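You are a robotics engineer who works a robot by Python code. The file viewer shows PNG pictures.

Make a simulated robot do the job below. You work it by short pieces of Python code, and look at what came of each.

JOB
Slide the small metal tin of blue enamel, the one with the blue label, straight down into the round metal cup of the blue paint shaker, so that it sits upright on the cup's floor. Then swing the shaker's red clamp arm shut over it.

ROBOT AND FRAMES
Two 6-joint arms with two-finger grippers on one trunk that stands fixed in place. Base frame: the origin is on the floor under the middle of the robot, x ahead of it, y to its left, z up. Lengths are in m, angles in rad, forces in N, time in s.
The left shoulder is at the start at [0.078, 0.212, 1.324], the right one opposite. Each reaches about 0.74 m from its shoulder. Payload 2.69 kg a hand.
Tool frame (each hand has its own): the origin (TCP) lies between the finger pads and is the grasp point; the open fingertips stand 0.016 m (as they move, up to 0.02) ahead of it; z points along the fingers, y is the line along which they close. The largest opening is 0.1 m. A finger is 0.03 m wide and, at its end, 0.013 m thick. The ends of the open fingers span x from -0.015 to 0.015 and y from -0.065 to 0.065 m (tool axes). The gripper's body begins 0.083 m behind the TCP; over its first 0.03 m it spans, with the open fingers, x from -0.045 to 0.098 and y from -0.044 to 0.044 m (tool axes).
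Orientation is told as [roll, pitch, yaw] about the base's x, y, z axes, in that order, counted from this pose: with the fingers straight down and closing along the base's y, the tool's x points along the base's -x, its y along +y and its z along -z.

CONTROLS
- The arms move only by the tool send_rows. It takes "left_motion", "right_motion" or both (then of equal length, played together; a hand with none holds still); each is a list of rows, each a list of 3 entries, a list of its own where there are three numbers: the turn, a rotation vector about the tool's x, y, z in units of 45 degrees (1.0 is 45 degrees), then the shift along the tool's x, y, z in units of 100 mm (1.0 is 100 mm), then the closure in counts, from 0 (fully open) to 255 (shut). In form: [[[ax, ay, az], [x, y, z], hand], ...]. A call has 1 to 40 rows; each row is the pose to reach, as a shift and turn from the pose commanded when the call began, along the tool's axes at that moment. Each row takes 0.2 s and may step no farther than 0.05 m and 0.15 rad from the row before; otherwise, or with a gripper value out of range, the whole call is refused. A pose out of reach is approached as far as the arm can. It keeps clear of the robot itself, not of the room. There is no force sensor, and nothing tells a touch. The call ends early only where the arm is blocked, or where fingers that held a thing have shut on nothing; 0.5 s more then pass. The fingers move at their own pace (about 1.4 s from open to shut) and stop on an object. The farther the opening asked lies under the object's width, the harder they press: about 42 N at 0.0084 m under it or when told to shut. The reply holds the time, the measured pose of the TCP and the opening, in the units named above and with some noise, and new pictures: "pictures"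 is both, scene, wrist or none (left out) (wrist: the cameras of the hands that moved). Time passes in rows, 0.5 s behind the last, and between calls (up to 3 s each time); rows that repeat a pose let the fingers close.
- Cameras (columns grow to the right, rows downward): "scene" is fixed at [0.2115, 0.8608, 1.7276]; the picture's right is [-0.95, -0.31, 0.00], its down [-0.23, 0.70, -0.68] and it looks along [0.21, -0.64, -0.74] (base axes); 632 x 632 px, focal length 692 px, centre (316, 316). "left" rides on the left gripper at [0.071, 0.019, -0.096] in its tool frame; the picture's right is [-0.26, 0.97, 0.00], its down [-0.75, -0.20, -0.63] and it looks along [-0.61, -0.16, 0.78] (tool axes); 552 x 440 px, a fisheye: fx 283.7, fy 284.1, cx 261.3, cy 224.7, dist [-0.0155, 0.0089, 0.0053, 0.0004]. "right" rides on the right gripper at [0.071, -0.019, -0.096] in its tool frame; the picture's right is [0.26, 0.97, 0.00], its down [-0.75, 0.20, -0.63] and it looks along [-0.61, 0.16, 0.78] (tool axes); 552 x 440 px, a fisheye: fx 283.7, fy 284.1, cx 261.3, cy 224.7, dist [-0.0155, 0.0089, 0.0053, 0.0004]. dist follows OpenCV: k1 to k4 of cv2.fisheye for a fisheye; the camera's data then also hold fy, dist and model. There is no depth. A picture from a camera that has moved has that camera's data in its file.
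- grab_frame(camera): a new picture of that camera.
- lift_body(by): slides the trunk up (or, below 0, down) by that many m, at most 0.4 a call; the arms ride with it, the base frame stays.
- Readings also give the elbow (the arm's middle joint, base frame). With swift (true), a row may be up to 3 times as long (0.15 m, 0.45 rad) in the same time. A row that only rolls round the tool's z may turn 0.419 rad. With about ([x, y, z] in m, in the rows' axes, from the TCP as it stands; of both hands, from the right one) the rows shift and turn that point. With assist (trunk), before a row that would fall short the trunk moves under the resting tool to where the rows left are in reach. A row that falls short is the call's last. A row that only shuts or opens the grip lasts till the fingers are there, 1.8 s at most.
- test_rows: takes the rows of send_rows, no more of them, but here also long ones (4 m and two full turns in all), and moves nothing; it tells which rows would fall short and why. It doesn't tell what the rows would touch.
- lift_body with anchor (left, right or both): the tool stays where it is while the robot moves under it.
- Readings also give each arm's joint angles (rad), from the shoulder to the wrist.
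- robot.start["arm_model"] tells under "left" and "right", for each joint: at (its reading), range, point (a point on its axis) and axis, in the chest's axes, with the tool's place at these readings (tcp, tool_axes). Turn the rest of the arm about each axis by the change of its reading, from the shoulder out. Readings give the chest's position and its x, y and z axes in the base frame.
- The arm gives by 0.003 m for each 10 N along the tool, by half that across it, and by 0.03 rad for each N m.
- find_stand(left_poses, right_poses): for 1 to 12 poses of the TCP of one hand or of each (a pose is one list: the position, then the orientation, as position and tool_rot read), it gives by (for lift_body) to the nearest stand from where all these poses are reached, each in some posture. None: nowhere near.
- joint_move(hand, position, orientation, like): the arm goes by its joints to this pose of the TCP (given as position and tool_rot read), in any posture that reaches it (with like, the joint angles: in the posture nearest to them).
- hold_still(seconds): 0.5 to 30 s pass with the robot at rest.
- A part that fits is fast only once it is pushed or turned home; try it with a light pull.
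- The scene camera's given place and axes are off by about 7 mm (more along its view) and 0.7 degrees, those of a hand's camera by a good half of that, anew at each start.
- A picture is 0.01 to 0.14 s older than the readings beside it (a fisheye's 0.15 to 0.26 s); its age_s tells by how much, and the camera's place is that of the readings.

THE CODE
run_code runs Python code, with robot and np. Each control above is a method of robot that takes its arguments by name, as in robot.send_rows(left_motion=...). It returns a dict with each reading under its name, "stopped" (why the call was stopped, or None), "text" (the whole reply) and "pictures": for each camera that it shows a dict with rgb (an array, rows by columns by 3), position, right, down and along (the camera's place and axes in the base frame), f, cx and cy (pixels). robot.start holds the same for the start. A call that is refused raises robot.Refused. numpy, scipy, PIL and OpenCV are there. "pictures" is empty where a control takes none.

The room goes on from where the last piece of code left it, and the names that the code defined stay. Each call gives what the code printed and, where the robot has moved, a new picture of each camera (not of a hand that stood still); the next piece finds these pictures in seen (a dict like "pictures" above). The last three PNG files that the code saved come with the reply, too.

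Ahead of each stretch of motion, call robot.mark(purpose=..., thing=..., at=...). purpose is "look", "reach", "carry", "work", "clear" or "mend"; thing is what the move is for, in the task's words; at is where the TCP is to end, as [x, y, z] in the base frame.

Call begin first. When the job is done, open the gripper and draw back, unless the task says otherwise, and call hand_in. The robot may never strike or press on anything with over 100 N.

Request:
begin()

```text
The code runs in /workdir/runs/start0.
time: 0.0
left_position: [0.224, 0.2315, 1.3418]
left_tool_rot: [0.0, 0.0, 0.001]
left_gripper_width: 0.0998
left_joint angles: [0.414, 2.545, 0.0, 2.201, -0.529, 1.422, -2.684]
left_elbow: [0.0304, 0.3745, 1.5585]
right_position: [0.5242, 0.0534, 1.2826]
right_tool_rot: [0.001, 0.0, 0.001]
right_gripper_width: 0.0997
right_joint angles: [1.859, -0.003, 0.0, 0.243, -2.737, 1.967, -2.663]
right_elbow: [0.3409, -0.0918, 1.4224]
trunk travel left (down, up): [-0.88, 0.06]
chest position: [-0.0011, 0.0003, 1.3219]
chest axes: [[1.0, 0.0, -0.0001], [0.0, 1.0, -0.0001], [0.0001, 0.0001, 1.0]]
at 0 s; pictures: scene, right, left
```

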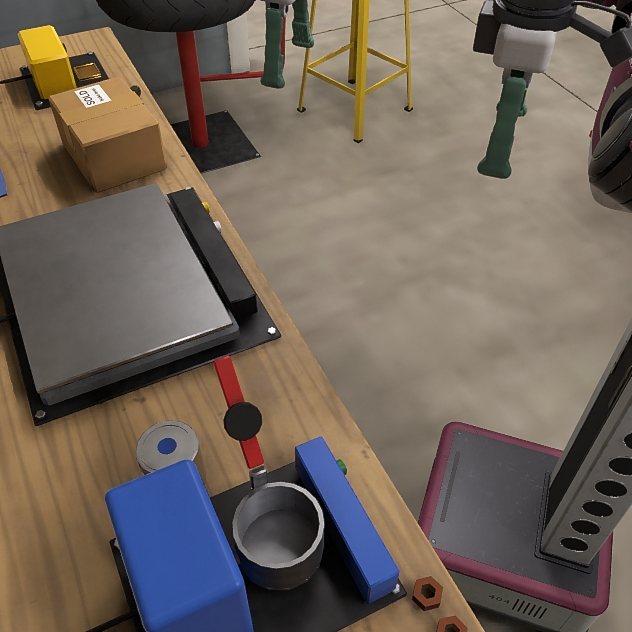

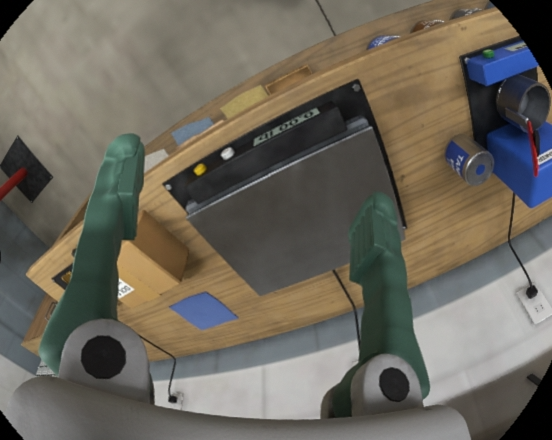

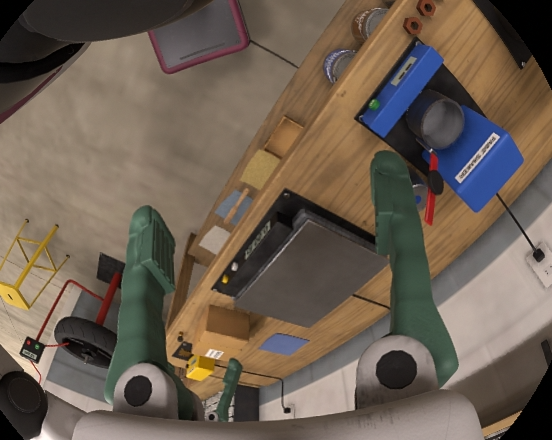

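```python
import cv2, json
from PIL import Image
S=robot.start
print(S.keys())
for k,p in S['pictures'].items():
    print(k,{a:(b if a!='rgb' else b.shape) for a,b in p.items()})
print(S['arm_model'])
P0=S['pictures']
def crop(p,x0,y0,x1,y1,s,name):
    im=Image.fromarray(p['rgb'] if isinstance(p,dict) else p).crop((x0,y0,x1,y1)).resize((int((x1-x0)*s),int((y1-y0)*s)),Image.BICUBIC)
    im.save(name)
crop(P0['scene'],90,340,410,632,3.5,'a.png')
crop(P0['right'],420,30,552,220,6,'b.png')
crop(P0['left'],340,20,540,240,5,'c.png')
```

```text
dict_keys(['stopped', 'text', 'time', 'left_position', 'left_tool_rot', 'left_gripper_width', 'left_joint angles', 'left_elbow', 'right_position', 'right_tool_rot', 'right_gripper_width', 'right_joint angles', 'right_elbow', 'trunk travel left (down, up)', 'chest position', 'chest axes', 'pictures', 'arm_model'])
scene {'position': array([0.2115, 0.8608, 1.7276]), 'right': array([-0.9509, -0.3094,  0.    ]), 'down': array([-0.228 ,  0.7007, -0.676 ]), 'along': array([ 0.2092, -0.6429, -0.7369]), 'f': 692.4, 'cx': 316.0, 'cy': 316.0, 'age_s': 0.037, 'rgb': (632, 632, 3)}
right {'position': array([0.4537, 0.035 , 1.3773]), 'right': array([-0.2582,  0.9661,  0.001 ]), 'down': array([0.7501, 0.1999, 0.6304]), 'along': array([ 0.6088,  0.1635, -0.7763]), 'f': 283.7, 'cx': 261.3, 'cy': 224.7, 'fy': 284.1, 'dist': array([-0.0155,  0.0089,  0.0053,  0.0004]), 'model': 'fisheye', 'age_s': 0.228, 'rgb': (440, 552, 3)}
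left {'position': array([0.1525, 0.2506, 1.4374]), 'right': array([0.2587, 0.966 , 0.0012]), 'down': array([ 0.7509, -0.2019,  0.6288]), 'along': array([ 0.6076, -0.1618, -0.7776]), 'f': 283.7, 'cx': 261.3, 'cy': 224.7, 'fy': 284.1, 'dist': array([-0.0155,  0.0089,  0.0053,  0.0004]), 'model': 'fisheye', 'age_s': 0.219, 'rgb': (440, 552, 3)}
{'left': {'at': [0.41364, 2.54521, 0.0, 2.20138, -0.52866, 1.42209, -2.68467], 'range': [[-1.15192, 2.96706], [-0.40143, 2.56563], [0.0, 0.0], [0.03491, 2.51327], [-2.86234, 2.86234], [-2.00713, 2.00713], [-3.00197, 3.00197]], 'point': [[0.0698, 0.1478, 0.0001], [0.0775, 0.2116, 0.0016], [0.0558, 0.2614, 0.0687], [0.0304, 0.3743, 0.2357], [0.1066, 0.3524, 0.2481], [0.2235, 0.2315, 0.2244], [0.2235, 0.2315, 0.1694]], 'axis': [[0.0, -0.9553, -0.2957], [0.9156, -0.1188, 0.3841], [0.0, 0.0, 0.0], [0.314, 0.808, -0.4986], [-0.8876, 0.4363, 0.148], [0.4411, 0.8974, 0.0002], [-0.0002, -0.0002, 1.0]], 'slides': [False, False, False, False, False, False, False], 'tcp': [0.2236, 0.2315, 0.0194], 'tool_axes': [[-1.0, 0.0, -0.0002], [0.0, 1.0, 0.0002], [0.0002, 0.0002, -1.0]]}, 'right': {'at': [1.8593, -0.00384, 0.0, 0.2426, -2.73633, 1.96646, -2.66407], 'range': [[-1.15192, 2.96706], [-0.40143, 2.56563], [0.0, 0.0], [0.03491, 2.51327], [-2.86234, 2.86234], [-2.00713, 2.00713], [-3.00197, 3.00197]], 'point': [[0.0698, -0.1482, 0.0], [0.088, -0.2052, 0.0233], [0.167, -0.1737, 0.0381], [0.3433, -0.0922, 0.0978], [0.4187, -0.0654, 0.1035], [0.5237, 0.0529, 0.1654], [0.5237, 0.0529, 0.1104]], 'axis': [[0.0, -0.9554, 0.2954], [0.2847, -0.2832, -0.9158], [0.0, 0.0, 0.0], [0.2868, -0.8865, 0.3632], [0.8196, 0.4233, 0.3861], [-0.4591, 0.8884, 0.0005], [0.0004, 0.0008, -1.0]], 'slides': [False, False, False, False, False, False, False], 'tcp': [0.5238, 0.0531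, -0.0396], 'tool_axes': [[-1.0, 0.0006, -0.0004], [0.0006, 1.0, 0.0008], [0.0004, 0.0008, -1.0]]}}
at 0 s; pictures: a.png, b.png, c.png
```

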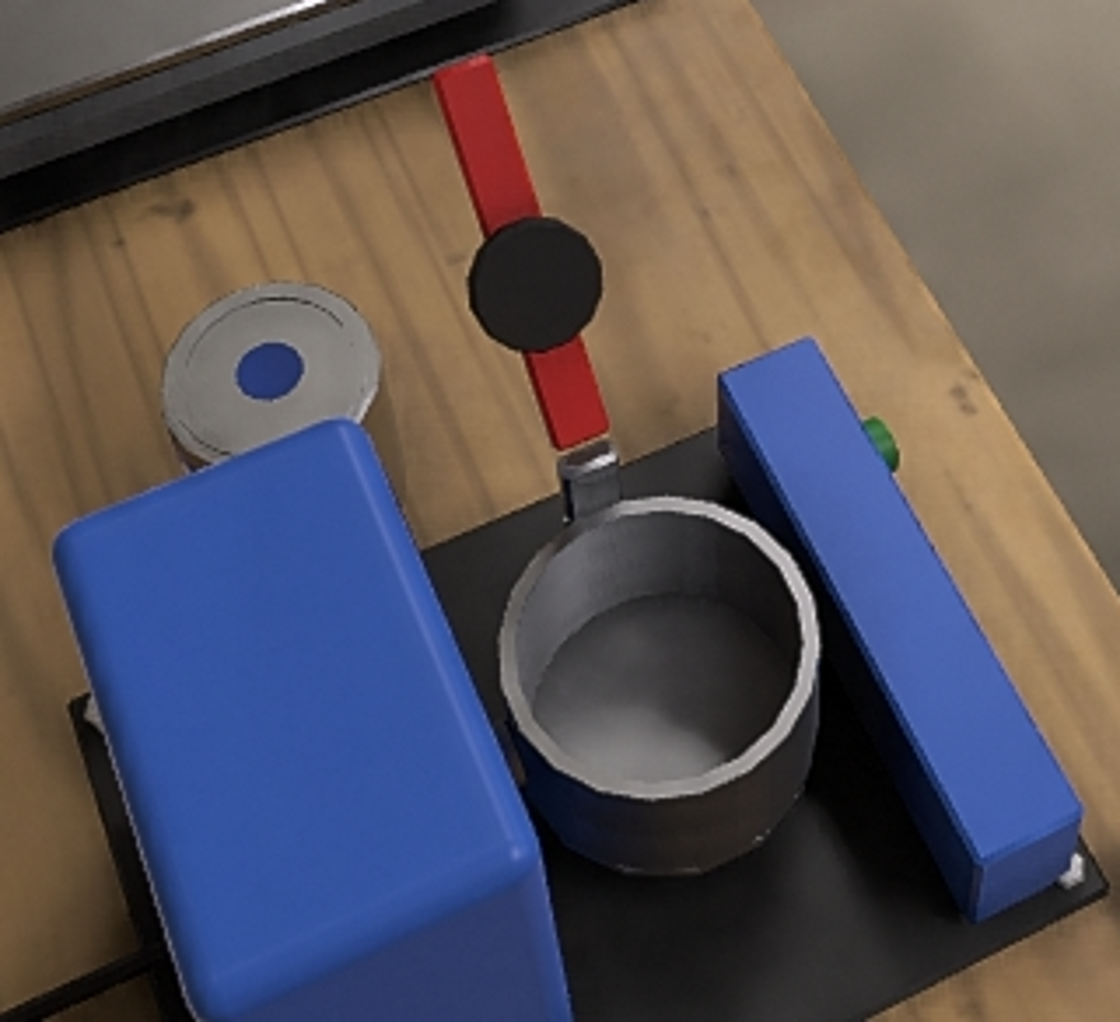

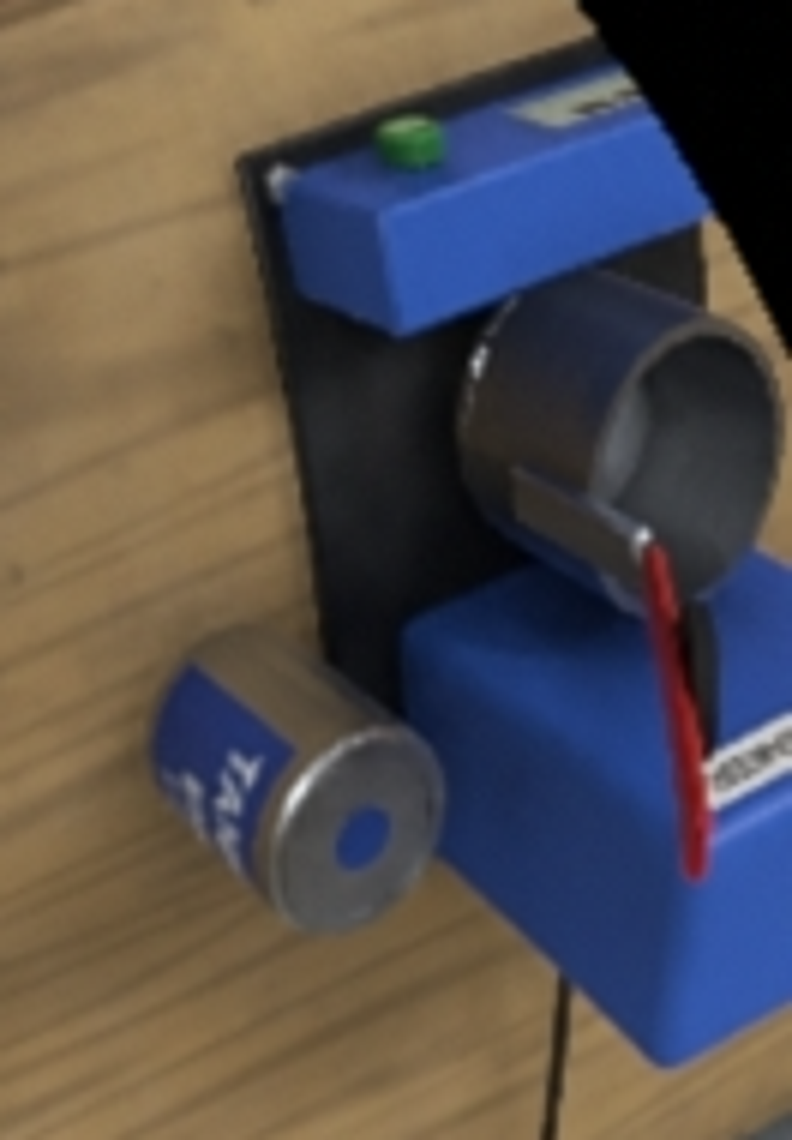

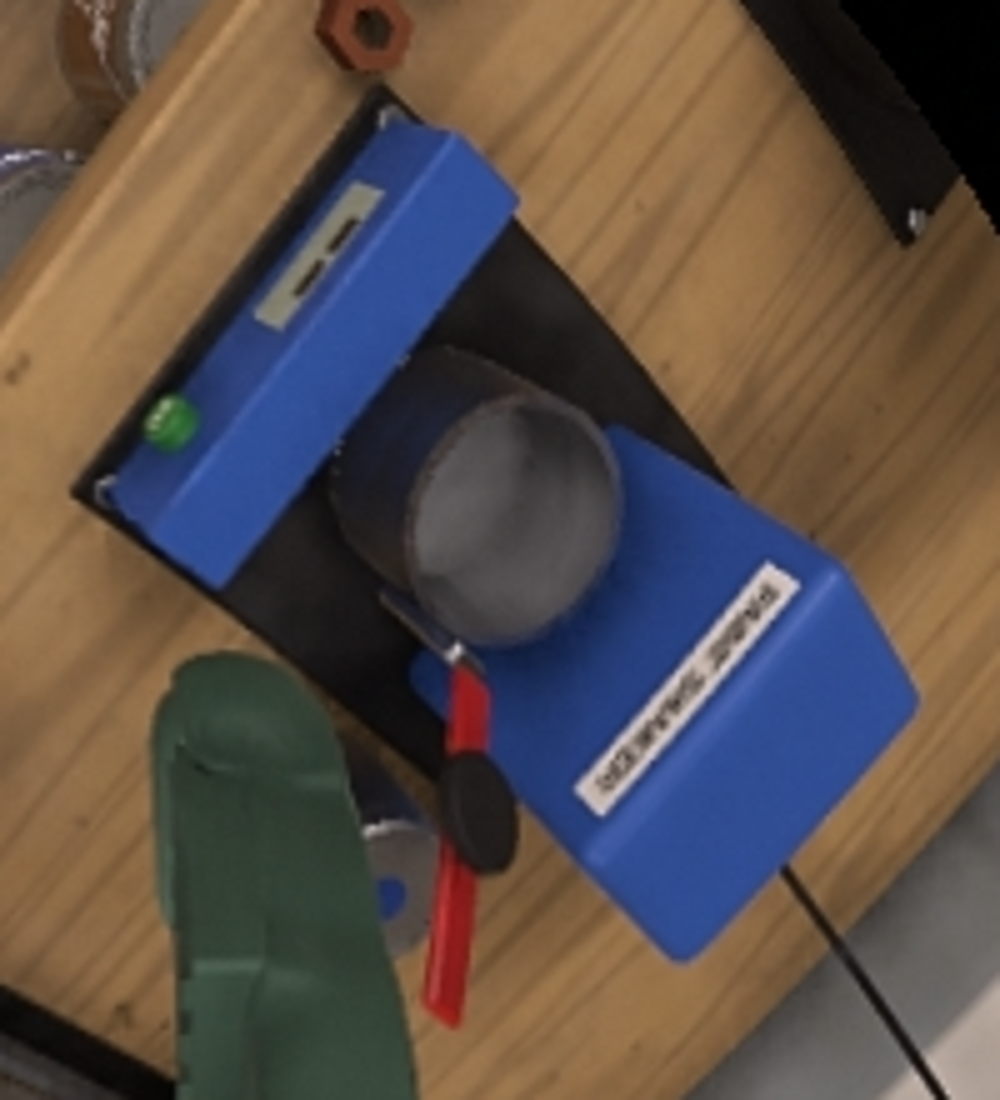

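```python
from scipy.spatial.transform import Rotation as Rot
from scipy.optimize import least_squares
def ray(p,u,v):
    if p.get('model')=='fisheye':
        K=np.array([[p['f'],0,p['cx']],[0,p['fy'],p['cy']],[0,0,1.]])
        x=(u-p['cx'])/p['f']; y=(v-p['cy'])/p['fy']; td=np.hypot(x,y); k=p['dist']; t=td
        for _ in range(20):
            t-= (t*(1+k[0]*t**2+k[1]*t**4+k[2]*t**6+k[3]*t**8)-td)/(1+3*k[0]*t**2+5*k[1]*t**4+7*k[2]*t**6+9*k[3]*t**8)
        d=np.array([x/td*np.sin(t),y/td*np.sin(t),np.cos(t)]) if td>1e-9 else np.array([0,0,1.])
    else:
        d=np.array([(u-p['cx'])/p['f'],(v-p['cy'])/p['f'],1.])
    w=d[0]*np.array(p['right'])+d[1]*np.array(p['down'])+d[2]*np.array(p['along'])
    return np.array(p['position']),w/np.linalg.norm(w)
def proj(p,X):
    X=np.atleast_2d(X)-np.array(p['position'])
    c=X@np.array([p['right'],p['down'],p['along']]).T
    if p.get('model')=='fisheye':
        r=np.hypot(c[:,0],c[:,1]); t=np.arctan2(r,c[:,2]); k=p['dist']
        td=t*(1+k[0]*t**2+k[1]*t**4+k[2]*t**6+k[3]*t**8)
        return np.c_[p['cx']+p['f']*td*c[:,0]/r,p['cy']+p['fy']*td*c[:,1]/r]
    return np.c_[p['cx']+p['f']*c[:,0]/c[:,2],p['cy']+p['f']*c[:,1]/c[:,2]]
def tri(obs):
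    A=np.zeros((3,3));b=np.zeros(3)
    for p,(u,v) in obs:
        o,d=ray(p,u,v); M=np.eye(3)-np.outer(d,d); A+=M;b+=M@o
    X=np.linalg.solve(A,b)
    return X,[np.round(proj(p,X)[0]-np.array(uv),1).tolist() for p,uv in obs]
def onz(p,u,v,z):
    o,d=ray(p,u,v); return o+d*(z-o[2])/d[2]
sa=lambda x,y:(90+x/3.5-.5,340+y/3.5-.5)
rb=lambda x,y:(420+x/6-.5,30+y/6-.5)
lc=lambda x,y:(340+x/5-.5,20+y/5-.5)
sc,rc,lf=P0['scene'],P0['right'],P0['left']
pts={
'tin top':[(sc,sa(270,371)),(rc,rb(363,836)),(lf,lc(388,899))],
'cup rim c':[(sc,sa(660,646)),(rc,rb(687,468)),(lf,lc(514,519))],
'hinge':[(sc,sa(586,455)),(rc,rb(642,538)),(lf,lc(460,655))],
'arm tip':[(sc,sa(461,64)),(rc,rb(697,877)),(lf,lc(440,1018))],
'pad':[(sc,sa(536,284)),(rc,rb(703,680)),(lf,lc(481,811))],
'green':[(sc,sa(884,444)),(rc,rb(410,135)),(lf,lc(168,422))],
'plate fr':[(rc,rb(238,160)),(lf,lc(72,491))],
'plate fl':[(sc,sa(1108,888)),(lf,lc(381,84))],
'housing top front right':[(sc,sa(347,425)),(lf,lc(592,862))],
'housing top front left':[(sc,sa(520,856)),(lf,lc(838,572))],
'housing top back right':[(sc,sa(60,537)),(rc,rb(665,1062)),(lf,lc(682,960))],
'panel top back right':[(sc,sa(720,375)),(rc,rb(400,333)),(lf,lc(220,588))],
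'panel top back left':[(sc,sa(980,862)),(lf,lc(519,203))],
}
for k,o in pts.items():
    X,r=tri(o); print(k,np.round(X,4),r)
```

```text
tin top [0.5222 0.4857 0.9918] [[3.0, 4.1], [1.6, 2.2], [-2.5, 1.5]]
cup rim c [0.3569 0.5375 0.993 ] [[4.0, 2.3], [0.7, 2.1], [-1.5, 1.1]]
hinge [0.3937 0.4961 1.023 ] [[6.2, 3.2], [0.6, 3.7], [-1.8, 1.5]]
arm tip [0.459  0.4373 1.1326] [[0.0, 2.7], [1.3, -0.7], [-1.4, 2.1]]
pad [0.4192 0.4746 1.081 ] [[3.0, 2.7], [0.9, 2.2], [-1.7, 1.1]]
green [0.3189 0.4151 0.9407] [[1.8, 1.6], [1.4, 1.9], [-2.2, 0.6]]
plate fr [0.3517 0.386  0.9017] [[0.9, 1.5], [-1.4, -0.9]]
plate fl [0.2035 0.5362 0.9144] [[2.7, 1.1], [0.1, 1.7]]
housing top front right [0.4585 0.5358 1.0745] [[2.0, 2.0], [-0.2, 1.7]]
housing top front left [0.3572 0.6409 1.072 ] [[3.3, 2.4], [-0.2, 2.2]]
housing top back right [0.5217 0.5957 1.0695] [[4.7, 4.2], [0.5, 2.2], [-1.3, 1.3]]
panel top back right [0.3793 0.4213 0.9656] [[2.2, 2.4], [1.5, 2.0], [-2.3, 1.0]]
panel top back left [0.2441 0.562  0.9672] [[2.5, 1.2], [0.0, 1.6]]
at 0 s; pictures: none, as the robot has not moved
```

```python
def avg(cam,n=6):
    ims=[];ps=[]
    for i in range(n):
        r=robot.grab_frame(camera=cam); p=r['pictures'][cam]; ims.append(p['rgb'].astype(float)); ps.append(p)
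    q=dict(ps[-1]); q['rgb']=np.clip(np.mean(ims,0)+.5,0,255).astype(np.uint8)
    for k in ('position','right','down','along'): q[k]=np.mean([p[k] for p in ps],0)
    return q
A0={c:avg(c,4) for c in ('scene','left','right')}
for c in A0: print(c,A0[c]['position'],A0[c]['along'])
crop(A0['scene'],215,455,345,600,8,'a.png')
crop(A0['scene'],120,345,280,490,7,'b.png')
crop(A0['right'],435,65,552,195,9,'c.png')
```

```text
scene [0.2115 0.8608 1.7276] [ 0.2092 -0.6429 -0.7369]
left [0.1525 0.2506 1.4374] [ 0.6076 -0.1618 -0.7776]
right [0.4537 0.035  1.3773] [ 0.6088  0.1635 -0.7763]
at 0 s; pictures: a.png, b.png, c.png
```

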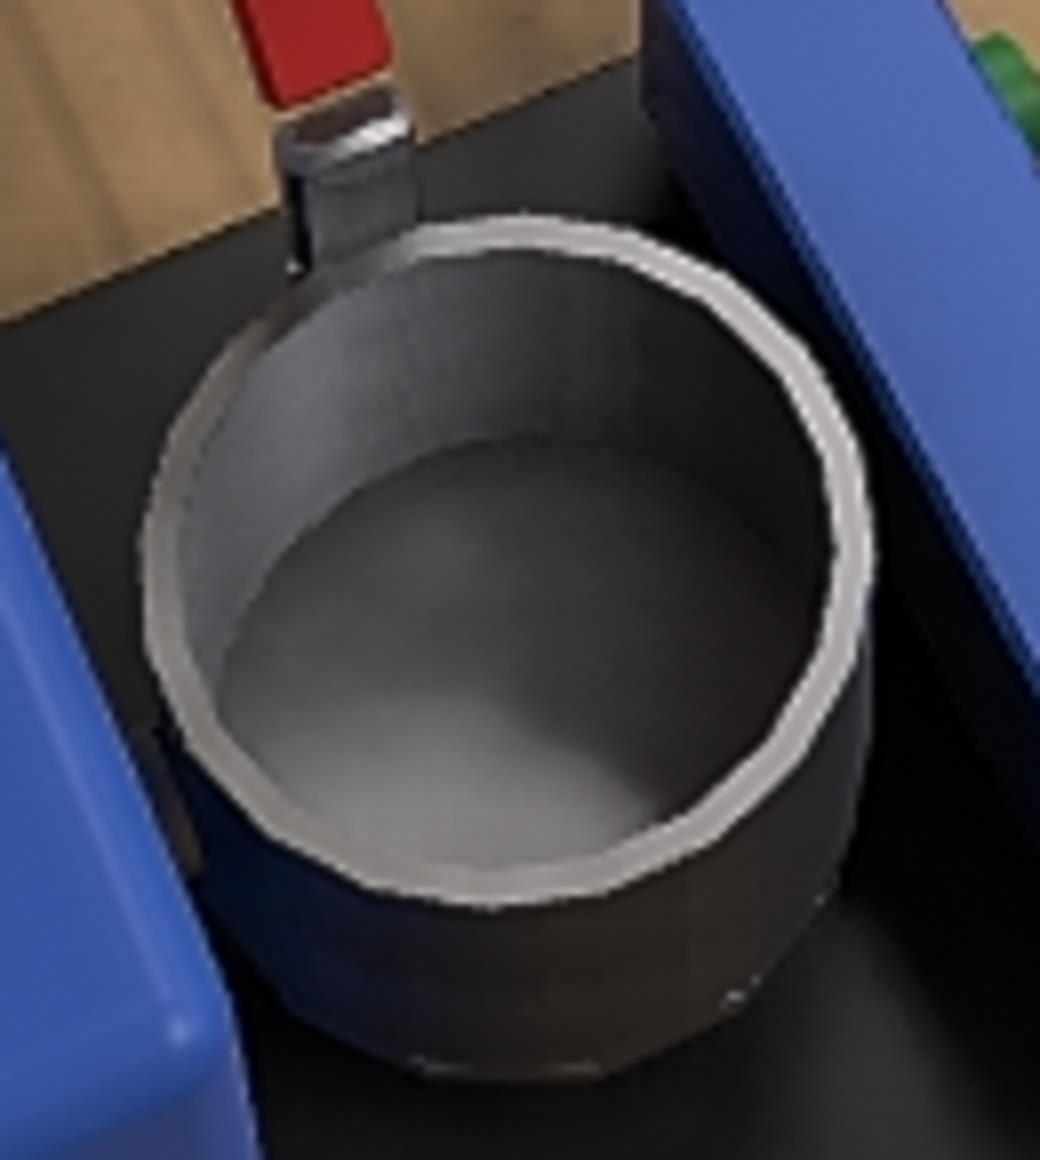

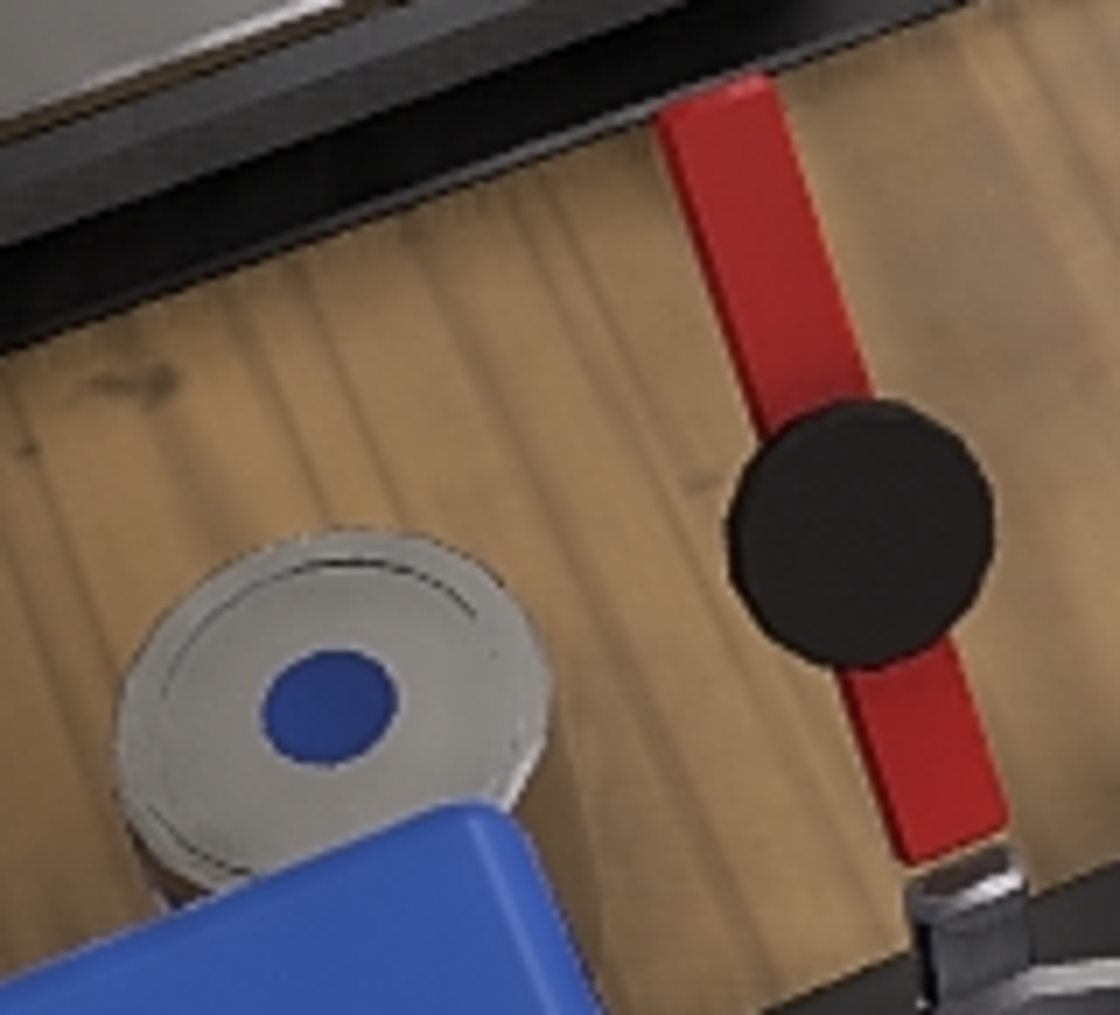

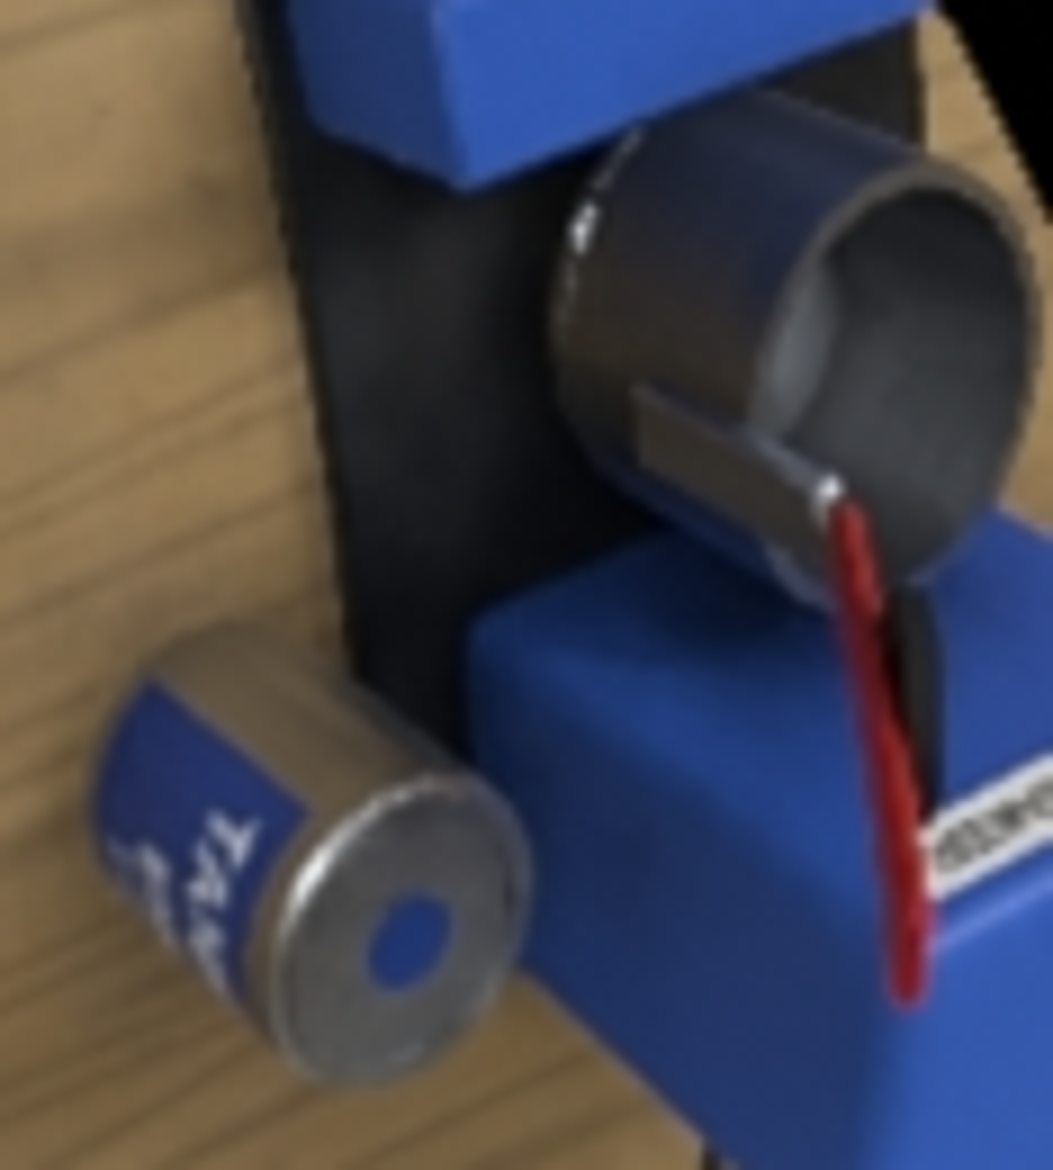

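```python
R0=np.diag([-1.,1,-1])
def Rm(rpy): return Rot.from_euler('xyz',rpy).as_matrix()@R0
def rpy_of(R): return Rot.from_matrix(R@R0.T).as_euler('xyz')
def circ(c,r,n=200):
    t=np.linspace(0,2*np.pi,n,endpoint=False); return np.c_[c[0]+r*np.cos(t),c[1]+r*np.sin(t),np.full(n,c[2])]
def fitc(p,uvs,z):
    Q=np.array([onz(p,u,v,z)[:2] for u,v in uvs])
    s=least_squares(lambda x:np.hypot(*(Q-x[:2]).T)-x[2],[*Q.mean(0),.04]); return s.x,np.abs(s.fun).max()
f=lambda x,y:(215+x/8-.5,455+y/8-.5)
outer=[f(*q) for q in [(140,560),(175,420),(520,213),(620,226),(800,345),(876,550),(850,670),(720,838),(500,908),(370,888),(190,755)]]
inner=[f(*q) for q in [(178,560),(520,250),(700,292),(780,375),(834,550),(810,670),(690,810),(500,868),(380,850),(220,730)]]
floor=[f(*q) for q in [(220,690),(270,570),(340,497),(420,455),(520,437),(640,452),(720,495)]]
print('outer',fitc(sc,outer,.993),'inner',fitc(sc,inner,.993))
ci=fitc(sc,inner,.993)[0]
for z in np.arange(.92,.95,.004):
    Q=np.array([onz(sc,u,v,z)[:2] for u,v in floor]); print(round(z,3),np.round(np.hypot(*(Q-ci[:2]).T)-ci[2],4))
g=lambda x,y:(120+x/7-.5,345+y/7-.5)
tin=[g(*q) for q in [(115,740),(140,655),(210,575),(350,527),(440,542),(520,605),(552,690),(530,775),(135,825),(190,880)]]
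print('tin',fitc(sc,tin,.992))
h=lambda x,y:(435+x/9-.5,65+y/9-.5)
tt=[h(*q) for q in [(440,772),(500,800),(532,880),(505,985),(440,1058),(360,1086),(295,1055),(270,980),(295,885),(360,805)]]
ct=fitc(rc,tt,.992); print('tin right',ct)
tb=[h(*q) for q in [(240,620),(185,637),(140,680),(100,745),(88,810)]]
for z in np.arange(.895,.925,.004):
    Q=np.array([onz(rc,u,v,z)[:2] for u,v in tb]); print(round(z,3),np.round(np.hypot(*(Q-ct[0][:2]).T)-ct[0][2],4))
crop(A0['scene'],440,0,632,200,5,'a.png')
crop(A0['left'],0,0,552,440,2,'b.png')
print(robot.find_stand(left_poses=[[.522,.486,1.18,0,0,2.0],[.522,.486,.985,0,0,2.0],[.357,.5375,1.2,0,0,1.5],[.357,.5375,1.01,0,0,1.5],[.45,.445,1.12,0,0,2.34],[.31,.585,1.025,0,0,2.34]])['text'])
```

```text
outer (array([0.36296932, 0.53472583, 0.05207824]), np.float64(0.00041054733733514315)) inner (array([0.36298701, 0.53468717, 0.0466997 ]), np.float64(0.0009586179952216223))
0.92 [0.0019 0.0048 0.0065 0.0072 0.007  0.0069 0.0057]
0.924 [0.0011 0.0033 0.0047 0.0052 0.005  0.005  0.0041]
0.928 [0.0003 0.0018 0.0029 0.0032 0.0029 0.0031 0.0026]
0.932 [-0.0005  0.0004  0.0011  0.0012  0.0009  0.0013  0.001 ]
0.936 [-0.0011 -0.001  -0.0007 -0.0008 -0.0011 -0.0006 -0.0005]
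0.94 [-0.0017 -0.0023 -0.0024 -0.0028 -0.0032 -0.0024 -0.002 ]
0.944 [-0.0023 -0.0036 -0.0042 -0.0048 -0.0052 -0.0042 -0.0034]
0.948 [-0.0027 -0.0048 -0.0059 -0.0067 -0.0073 -0.006  -0.0048]
tin (array([0.5272988 , 0.48226662, 0.03819433]), np.float64(0.000737342395470679))
tin right (array([0.51958323, 0.47607583, 0.03774511]), np.float64(0.0013051525517249751))
0.895 [-0.0047 -0.0123 -0.0179 -0.0152 -0.008 ]
0.899 [-0.0044 -0.0101 -0.0145 -0.0124 -0.0069]
0.903 [-0.0037 -0.0077 -0.011  -0.0094 -0.0055]
0.907 [-0.0026 -0.0051 -0.0076 -0.0062 -0.0037]
0.911 [-0.0012 -0.0023 -0.0041 -0.003  -0.0016]
0.915 [ 0.0006  0.0006 -0.0006  0.0002  0.0007]
0.919 [0.0026 0.0036 0.0029 0.0035 0.0031]
0.923 [0.0048 0.0067 0.0064 0.0069 0.0058]
by: None
at 0 s; pictures: scene, a.png, b.png
```

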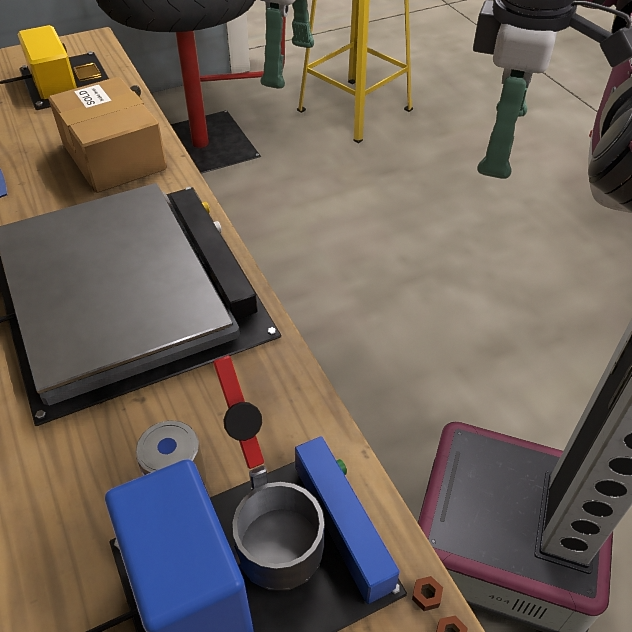

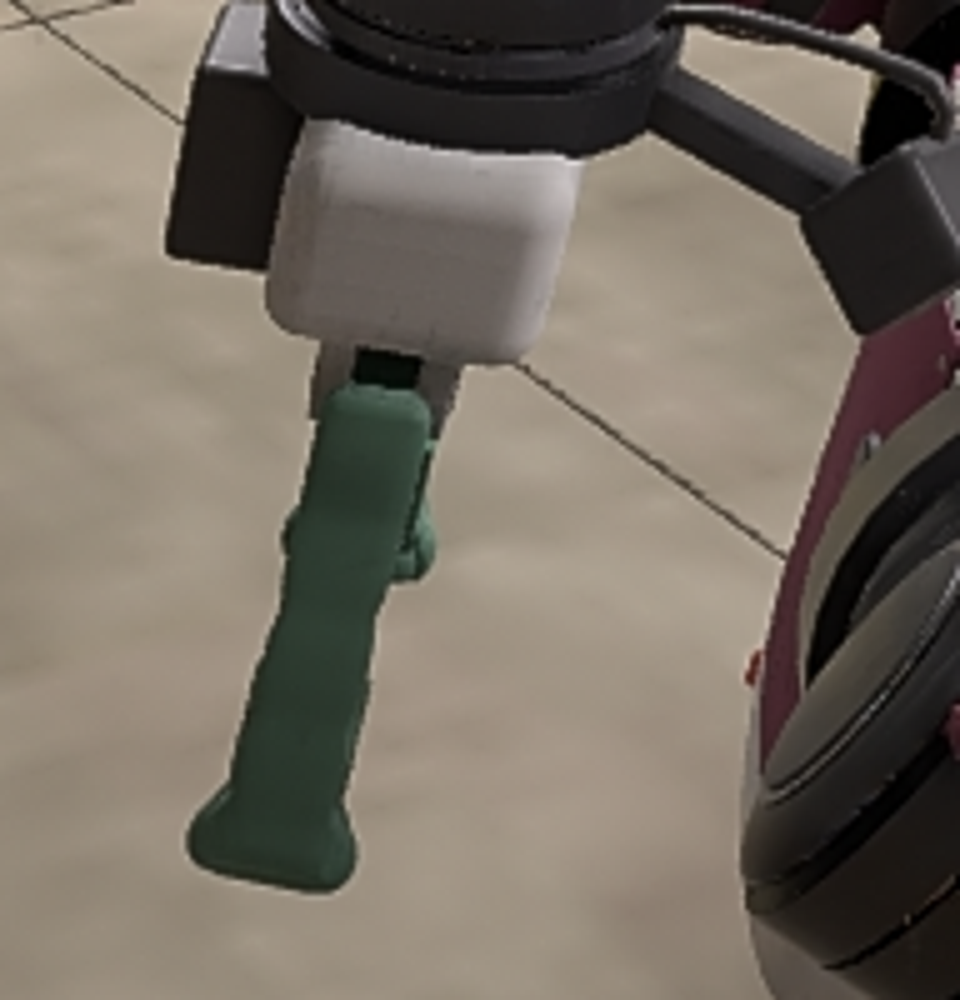

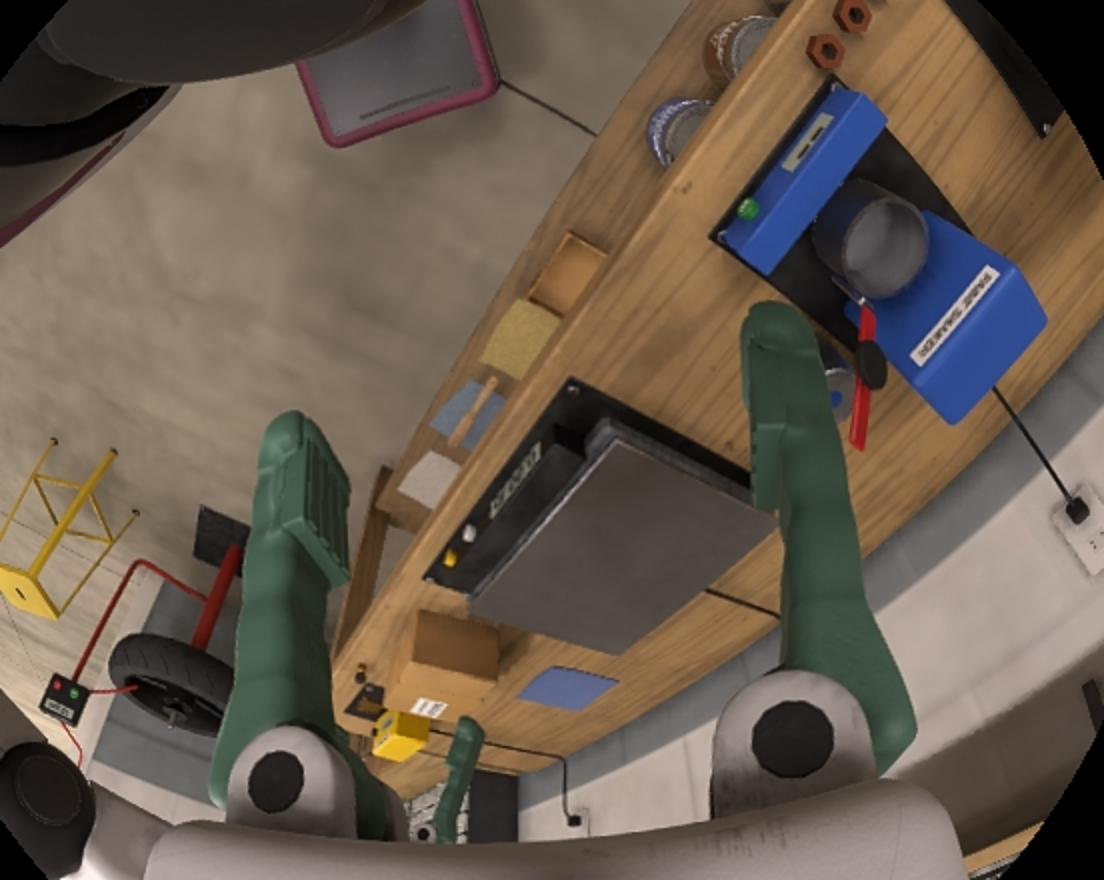

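```python
AM=S['arm_model']
def fk(q,side='left',chest=np.array([0,0,1.3222]),full=False):
    m=AM[side]; R=np.eye(3); t=np.zeros(3); ptsl=[]
    for i in range(7):
        a=np.array(m['axis'][i]); p=np.array(m['point'][i]); ptsl.append(R@p+t+chest)
        if np.linalg.norm(a)<.5: continue
        Ri=Rot.from_rotvec(a/np.linalg.norm(a)*(q[i]-m['at'][i])).as_matrix()
        t=R@(p-Ri@p)+t; R=R@Ri
    out=(R@np.array(m['tcp'])+t+chest, R@np.array(m['tool_axes']).T)
    return out+(np.array(ptsl),) if full else out
idx=[0,1,3,4,5,6]
def ik(p,R,q0,side='left',dz=0):
    m=AM[side]; lo=np.array(m['range'])[idx,0]; hi=np.array(m['range'])[idx,1]
    def res(x):
        q=np.zeros(7); q[idx]=x; pp,RR=fk(q,side,np.array([0,0,1.3222+dz]))
        return np.r_[pp-p,.2*Rot.from_matrix(RR@R.T).as_rotvec()]
    s=least_squares(res,np.clip(np.array(q0)[idx],lo+1e-4,hi-1e-4),bounds=(lo,hi))
    q=np.zeros(7); q[idx]=s.x; return q,np.linalg.norm(s.fun)
np.set_printoptions(precision=4,suppress=True,linewidth=160)
poses=[[.522,.486,1.18,0,0,2.0],[.522,.486,.985,0,0,2.0],[.357,.5375,1.2,0,0,1.5],[.357,.5375,1.01,0,0,1.5],[.45,.445,1.12,0,0,2.34],[.31,.585,1.025,0,0,2.34]]
rng=np.random.default_rng(0)
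def allik(P,side='left',dz=0,n=14):
    sols=[];best=9
    rg=np.array(AM[side]['range'])
    for k in range(n):
        q,e=ik(np.array(P[:3]),Rm(P[3:]),AM[side]['at'] if k==0 else rng.uniform(rg[:,0],rg[:,1]),side,dz); best=min(best,e)
        if e<1e-4 and not any(np.abs(q-s).max()<.05 for s in sols): sols.append(q)
    return sols,best
for P in poses:
    print(P,robot.find_stand(left_poses=[P])['text'])
    s,b=allik(P); print('  best',b)
    for q in s: print('   ',q, fk(q,full=True)[2][3])
```

```text
[0.522, 0.486, 1.18, 0, 0, 2.0] by: None
  best 8.937227034542964e-14
    [ 1.1867  0.9934  0.      0.4621 -2.6398  1.8941 -1.6977] [0.3029 0.4012 1.3332]
[0.522, 0.486, 0.985, 0, 0, 2.0] by: None
  best 0.001773783120029873
[0.357, 0.5375, 1.2, 0, 0, 1.5] by: 0.0
  best 1.5085007734655741e-13
    [-0.6752  2.2234  0.      1.1617 -0.6872  1.2292 -2.194 ] [0.1414 0.4508 1.4638]
    [ 0.3696  1.5539  0.      1.159  -1.7138  1.8941 -1.9633] [0.1347 0.4946 1.334 ]
    [ 0.2363  1.6444  0.      1.6812  1.6772 -1.7862  1.6838] [0.1161 0.4963 1.3519]
[0.357, 0.5375, 1.01, 0, 0, 1.5] by: -0.1
  best 4.342812024182708e-15
    [ 0.1542  1.2172  0.      1.1189 -1.9491  1.5548 -2.0183] [0.1268 0.48   1.229 ]
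    [ 0.0922  1.1262  0.      1.6113  1.131  -1.6765  1.5643] [0.1169 0.4708 1.2019]
[0.45, 0.445, 1.12, 0, 0, 2.34] by: 0.0
  best 5.364967437204654e-13
    [ 0.6394  1.0718  0.      1.2066 -2.1826  1.9938 -0.9479] [0.2262 0.4467 1.2429]
[0.31, 0.585, 1.025, 0, 0, 2.34] by: -0.1
  best 1.6681191244519274e-13
    [-0.0244  1.366   0.      1.0455 -1.7369  1.4486 -1.3263] [0.0934 0.4939 1.2633]
    [-0.113   1.3622  0.      1.5749  1.3636 -1.464   2.3106] [0.0792 0.4941 1.2608]
at 0 s; pictures: scene
```

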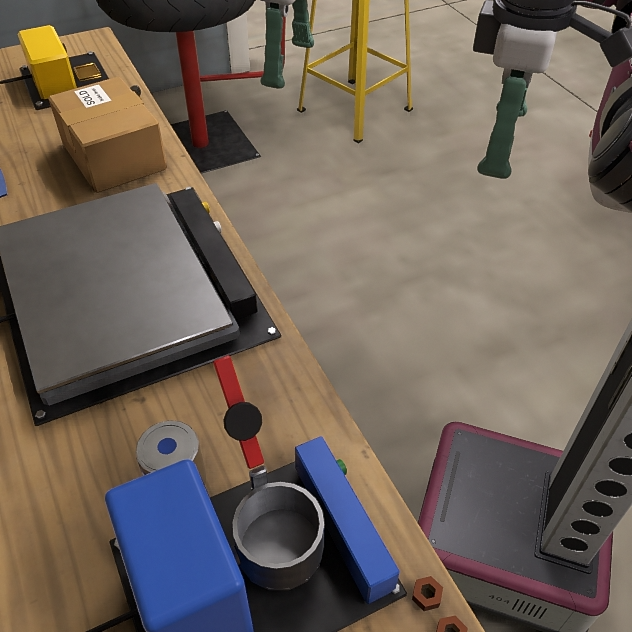

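```python
crop(A0['left'],90,190,210,430,4.5,'a.png')
crop(A0['left'],340,140,480,420,4,'b.png')
q0=[1.1867,0.9934,0,0.4621,-2.6398,1.8941,-1.6977]
for dz in (0,-.03,-.06,-.09,-.12):
    print('dz',dz)
    for z in (1.22,1.15,1.08,.99):
        q,e=ik(np.array([.523,.484,z]),Rm([0,0,1.57]),q0,dz=dz); print('  ',z,q,round(e,4))
```

```text
dz 0
   1.22 [ 1.3242  1.0058  0.      0.375  -2.7279  1.9312 -2.1642] 0.0
   1.15 [ 1.1102  0.9718  0.      0.4925 -2.6003  1.8483 -2.1053] 0.0
   1.08 [ 1.0003  0.9146  0.      0.4415 -2.568   1.6878 -2.1104] 0.0
   0.99 [ 1.0193  0.8231  0.      0.0776 -2.5946  1.3294 -2.2218] 0.005
dz -0.03
   1.22 [ 1.5093  1.0104  0.      0.168  -2.8623  1.8803 -2.2244] 0.0003
   1.15 [ 1.1862  0.9896  0.      0.4673 -2.6394  1.8966 -2.122 ] 0.0
   1.08 [ 1.0357  0.9415  0.      0.4831 -2.5731  1.7649 -2.1004] 0.0
   0.99 [ 1.0726  0.8503  0.      0.0822 -2.6209  1.4052 -2.2211] 0.0
dz -0.06
   1.22 [ 1.5288  1.027   0.      0.2512 -2.8623  1.9599 -2.213 ] 0.0061
   1.15 [ 1.2843  1.0027  0.      0.407  -2.7006  1.9274 -2.1511] 0.0
   1.08 [ 1.0888  0.9649  0.      0.4947 -2.591   1.8294 -2.1022] 0.0
   0.99 [ 0.9886  0.8846  0.      0.3565 -2.5754  1.5917 -2.1361] 0.0
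dz -0.09
   1.22 [ 1.5659  1.045   0.      0.2932 -2.8623  2.0071 -2.2089] 0.0137
   1.15 [ 1.4281  1.0097  0.      0.2705 -2.8028  1.9168 -2.1991] 0.0
   1.08 [ 1.1588  0.9842  0.      0.479  -2.6243  1.8821 -2.1152] 0.0
   0.99 [ 1.0003  0.9146  0.      0.4415 -2.568   1.6878 -2.1104] 0.0
dz -0.12
   1.22 [ 1.627   1.0646  0.      0.2767 -2.8623  2.0071 -2.2133] 0.0244
   1.15 [ 1.5212  1.0214  0.      0.2258 -2.8623  1.9353 -2.2164] 0.004
   1.08 [ 1.2485  0.9989  0.      0.432  -2.6772  1.9197 -2.1399] 0.0
   0.99 [ 1.0357  0.9415  0.      0.4831 -2.5731  1.7649 -2.1004] 0.0
at 0 s; pictures: a.png, b.png
```

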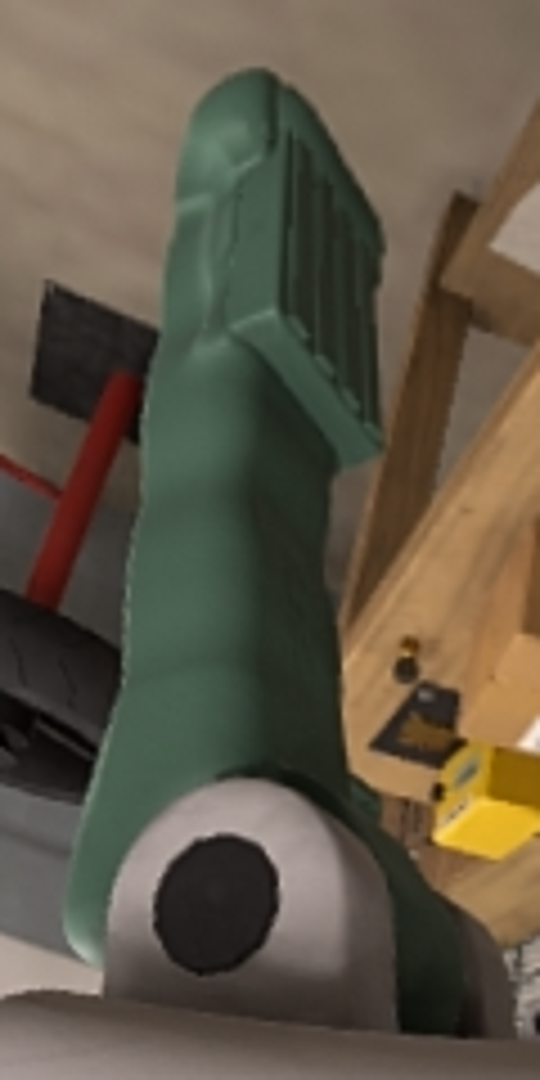

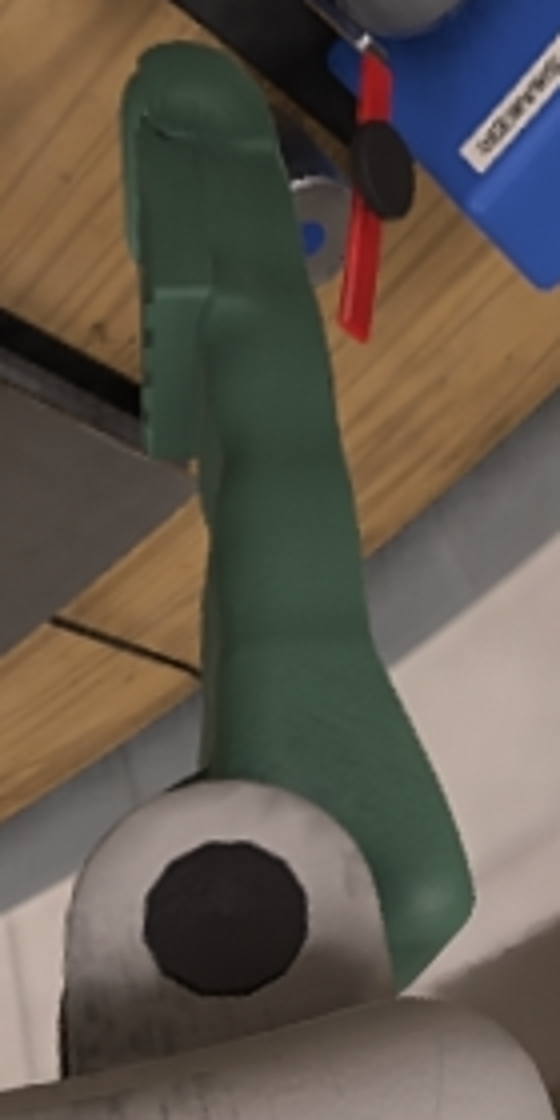

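```python
p_s=np.array(S['left_position']); R_s=Rm(S['left_tool_rot'])
def toolcam(p,pos,R):
    q=dict(p); q['position']=R.T@(np.array(p['position'])-pos)
    for k in('right','down','along'): q[k]=R.T@np.array(p[k])
    return q
LT=toolcam(lf,p_s,R_s); print(LT['position'],LT['right'],LT['down'],LT['along'])
def onx(p,u,v,x):
    o,d=ray(p,u,v); return o+d*(x-o[0])/d[0]
fa=lambda x,y:(90+x/4.5-.5,190+y/4.5-.5)
fb=lambda x,y:(340+x/4-.5,140+y/4-.5)
for n,uv,x in [('L pad near tip',fa(285,130),.013),('L pad near heel',fa(278,312),.013),('L pad far heel',fa(384,440),-.013),('L pad far tip',fa(382,245),-.013),('L tip',fa(270,72),.010),('L pivot',fa(215,905),.012),
 ('R pad near tip',fb(138,115),.013),('R pad near heel',fb(145,290),.013),('R pad far heel',fb(148,458),-.013),('R tip',fb(165,42),.010),('R pivot',fb(226,918),.012)]:
    print(n,onx(LT,*uv,x))
```

```text
[ 0.0715  0.0192 -0.0956] [-0.2597  0.9657 -0.0012] [-0.7507 -0.2027 -0.6288] [-0.6074 -0.1624  0.7776]
L pad near tip [ 0.013  -0.0468 -0.    ]
L pad near heel [ 0.013  -0.0383 -0.0272]
L pad far heel [-0.013  -0.0436 -0.0191]
L pad far tip [-0.013  -0.0515  0.0117]
L tip [ 0.01   -0.0569  0.0181]
L pivot [ 0.012  -0.0298 -0.0764]
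R pad near tip [ 0.013   0.0499 -0.0001]
R pad near heel [ 0.013   0.0415 -0.0265]
R pad far heel [-0.013   0.0437 -0.0211]
R tip [0.01   0.0602 0.0197]
R pivot [ 0.012   0.0322 -0.0765]
at 0 s; pictures: none, as the robot has not moved
```

```python
CMD={'p':p_s.copy(),'R':R_s.copy(),'g':0}
def row(p,R,g,base=None):
    b=base or CMD
    return [(Rot.from_matrix(b['R'].T@R).as_rotvec()/(np.pi/4)).tolist(),((b['R'].T@(np.array(p)-b['p']))/.1).tolist(),int(round(g))]
def test(ps):
    r=robot.test_rows(left_motion=[row(p,R,g) for p,R,g in ps]); print(r['text']); return r
def Ry(yaw,lean=0):
    return Rm([0,0,np.radians(yaw)])@Rot.from_rotvec([0,np.radians(lean),0]).as_matrix()
print(Ry(90,-10)[:,2])
r=test([([.38,.36,1.28],Ry(45),0),([.523,.484,1.17],Ry(90),0),([.523,.484,1.08],Ry(90),0),([.523,.484,.99],Ry(90),0)])
for yaw,lean in [(90,0),(90,-5),(90,-10),(90,-15),(90,-20),(180,5),(180,10)]:
    R=Ry(yaw,lean); print(yaw,lean,[robot.find_stand(left_poses=[[.523,.484,z,*rpy_of(R)]])['text'] for z in(1.17,.99)])
# continuation from the start
q=np.array(AM['left']['at'])
for s in np.linspace(0,1,21):
    p=p_s+(np.array([.523,.484,1.17])-p_s)*s
    q,e=ik(p,Ry(90*s),q); print(round(s,2),p,q,round(e,4))
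```

```text
[ 0.      0.1736 -0.9848]
left hand would fall short: row 2, 3, 4 (row 2: joint 2 at its end (1 is at the shoulder); short by 0.183 m and 0.663 rad; another posture of the arm reaches the last pose; with assist the robot looks for a place from which the rows are in reach)
90 0 ['by: None', 'by: None']
90 -5 ['by: None', 'by: None']
90 -10 ['by: 0.0', 'by: -0.1']
90 -15 ['by: 0.0', 'by: -0.1']
90 -20 ['by: 0.0', 'by: -0.1']
180 5 ['by: 0.0', 'by: -0.1']
180 10 ['by: 0.0', 'by: -0.1']
0.0 [0.224  0.2315 1.3418] [ 0.4119  2.5466  0.      2.1996 -0.5278  1.4218 -2.6868] 0.0
0.05 [0.2389 0.2441 1.3332] [ 0.3501  2.5038  0.      2.1681 -0.5895  1.4084 -2.6182] 0.0
0.1 [0.2539 0.2568 1.3246] [ 0.2862  2.4697  0.      2.1311 -0.643   1.394  -2.5604] 0.0
0.15 [0.2689 0.2694 1.316 ] [ 0.2196  2.445   0.      2.0889 -0.6868  1.3766 -2.5132] 0.0
0.2 [0.2838 0.282  1.3074] [ 0.1495  2.4302  0.      2.0419 -0.7196  1.3546 -2.4759] 0.0
0.25 [0.2988 0.2946 1.2989] [ 0.0753  2.4249  0.      1.9905 -0.74    1.3274 -2.4475] 0.0
0.3 [0.3137 0.3073 1.2903] [-0.0031  2.4286  0.      1.9347 -0.7472  1.2954 -2.4269] 0.0
0.35 [0.3286 0.3199 1.2817] [-0.0854  2.44    0.      1.875  -0.7407  1.2599 -2.4129] 0.0
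0.4 [0.3436 0.3325 1.2731] [-0.1712  2.4576  0.      1.8113 -0.7204  1.223  -2.4044] 0.0
0.45 [0.3586 0.3451 1.2645] [-0.2599  2.48    0.      1.7438 -0.6868  1.187  -2.4003] 0.0
0.5 [0.3735 0.3578 1.2559] [-0.3509  2.5059  0.      1.6723 -0.6409  1.1542 -2.3998] 0.0
0.55 [0.3885 0.3704 1.2473] [-0.4438  2.5343  0.      1.5964 -0.5836  1.1268 -2.4019] 0.0
0.6 [0.4034 0.383  1.2387] [-0.5386  2.5645  0.      1.5153 -0.5163  1.1068 -2.4054] 0.0
0.65 [0.4183 0.3956 1.2301] [-0.6112  2.5656  0.      1.4492 -0.4659  1.0842 -2.3989] 0.0051
0.7 [0.4333 0.4083 1.2215] [-0.6815  2.5656  0.      1.3861 -0.4106  1.0612 -2.392 ] 0.0111
0.75 [0.4483 0.4209 1.2129] [-0.75    2.5656  0.      1.3262 -0.3506  1.0378 -2.3845] 0.0178
0.8 [0.4632 0.4335 1.2044] [-0.8164  2.5656  0.      1.2701 -0.2865  1.0137 -2.3757] 0.0253
0.85 [0.4782 0.4461 1.1958] [-0.8803  2.5656  0.      1.2186 -0.2196  0.9885 -2.3653] 0.0335
0.9 [0.4931 0.4587 1.1872] [-0.9413  2.5656  0.      1.1722 -0.1506  0.962  -2.3529] 0.0423
0.95 [0.5081 0.4714 1.1786] [-0.999   2.5656  0.      1.1312 -0.0805  0.9337 -2.3385] 0.0519
1.0 [0.523 0.484 1.17 ] [-1.0529  2.5656  0.      1.096  -0.01    0.9038 -2.3222] 0.0621
at 0 s; pictures: scene
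```

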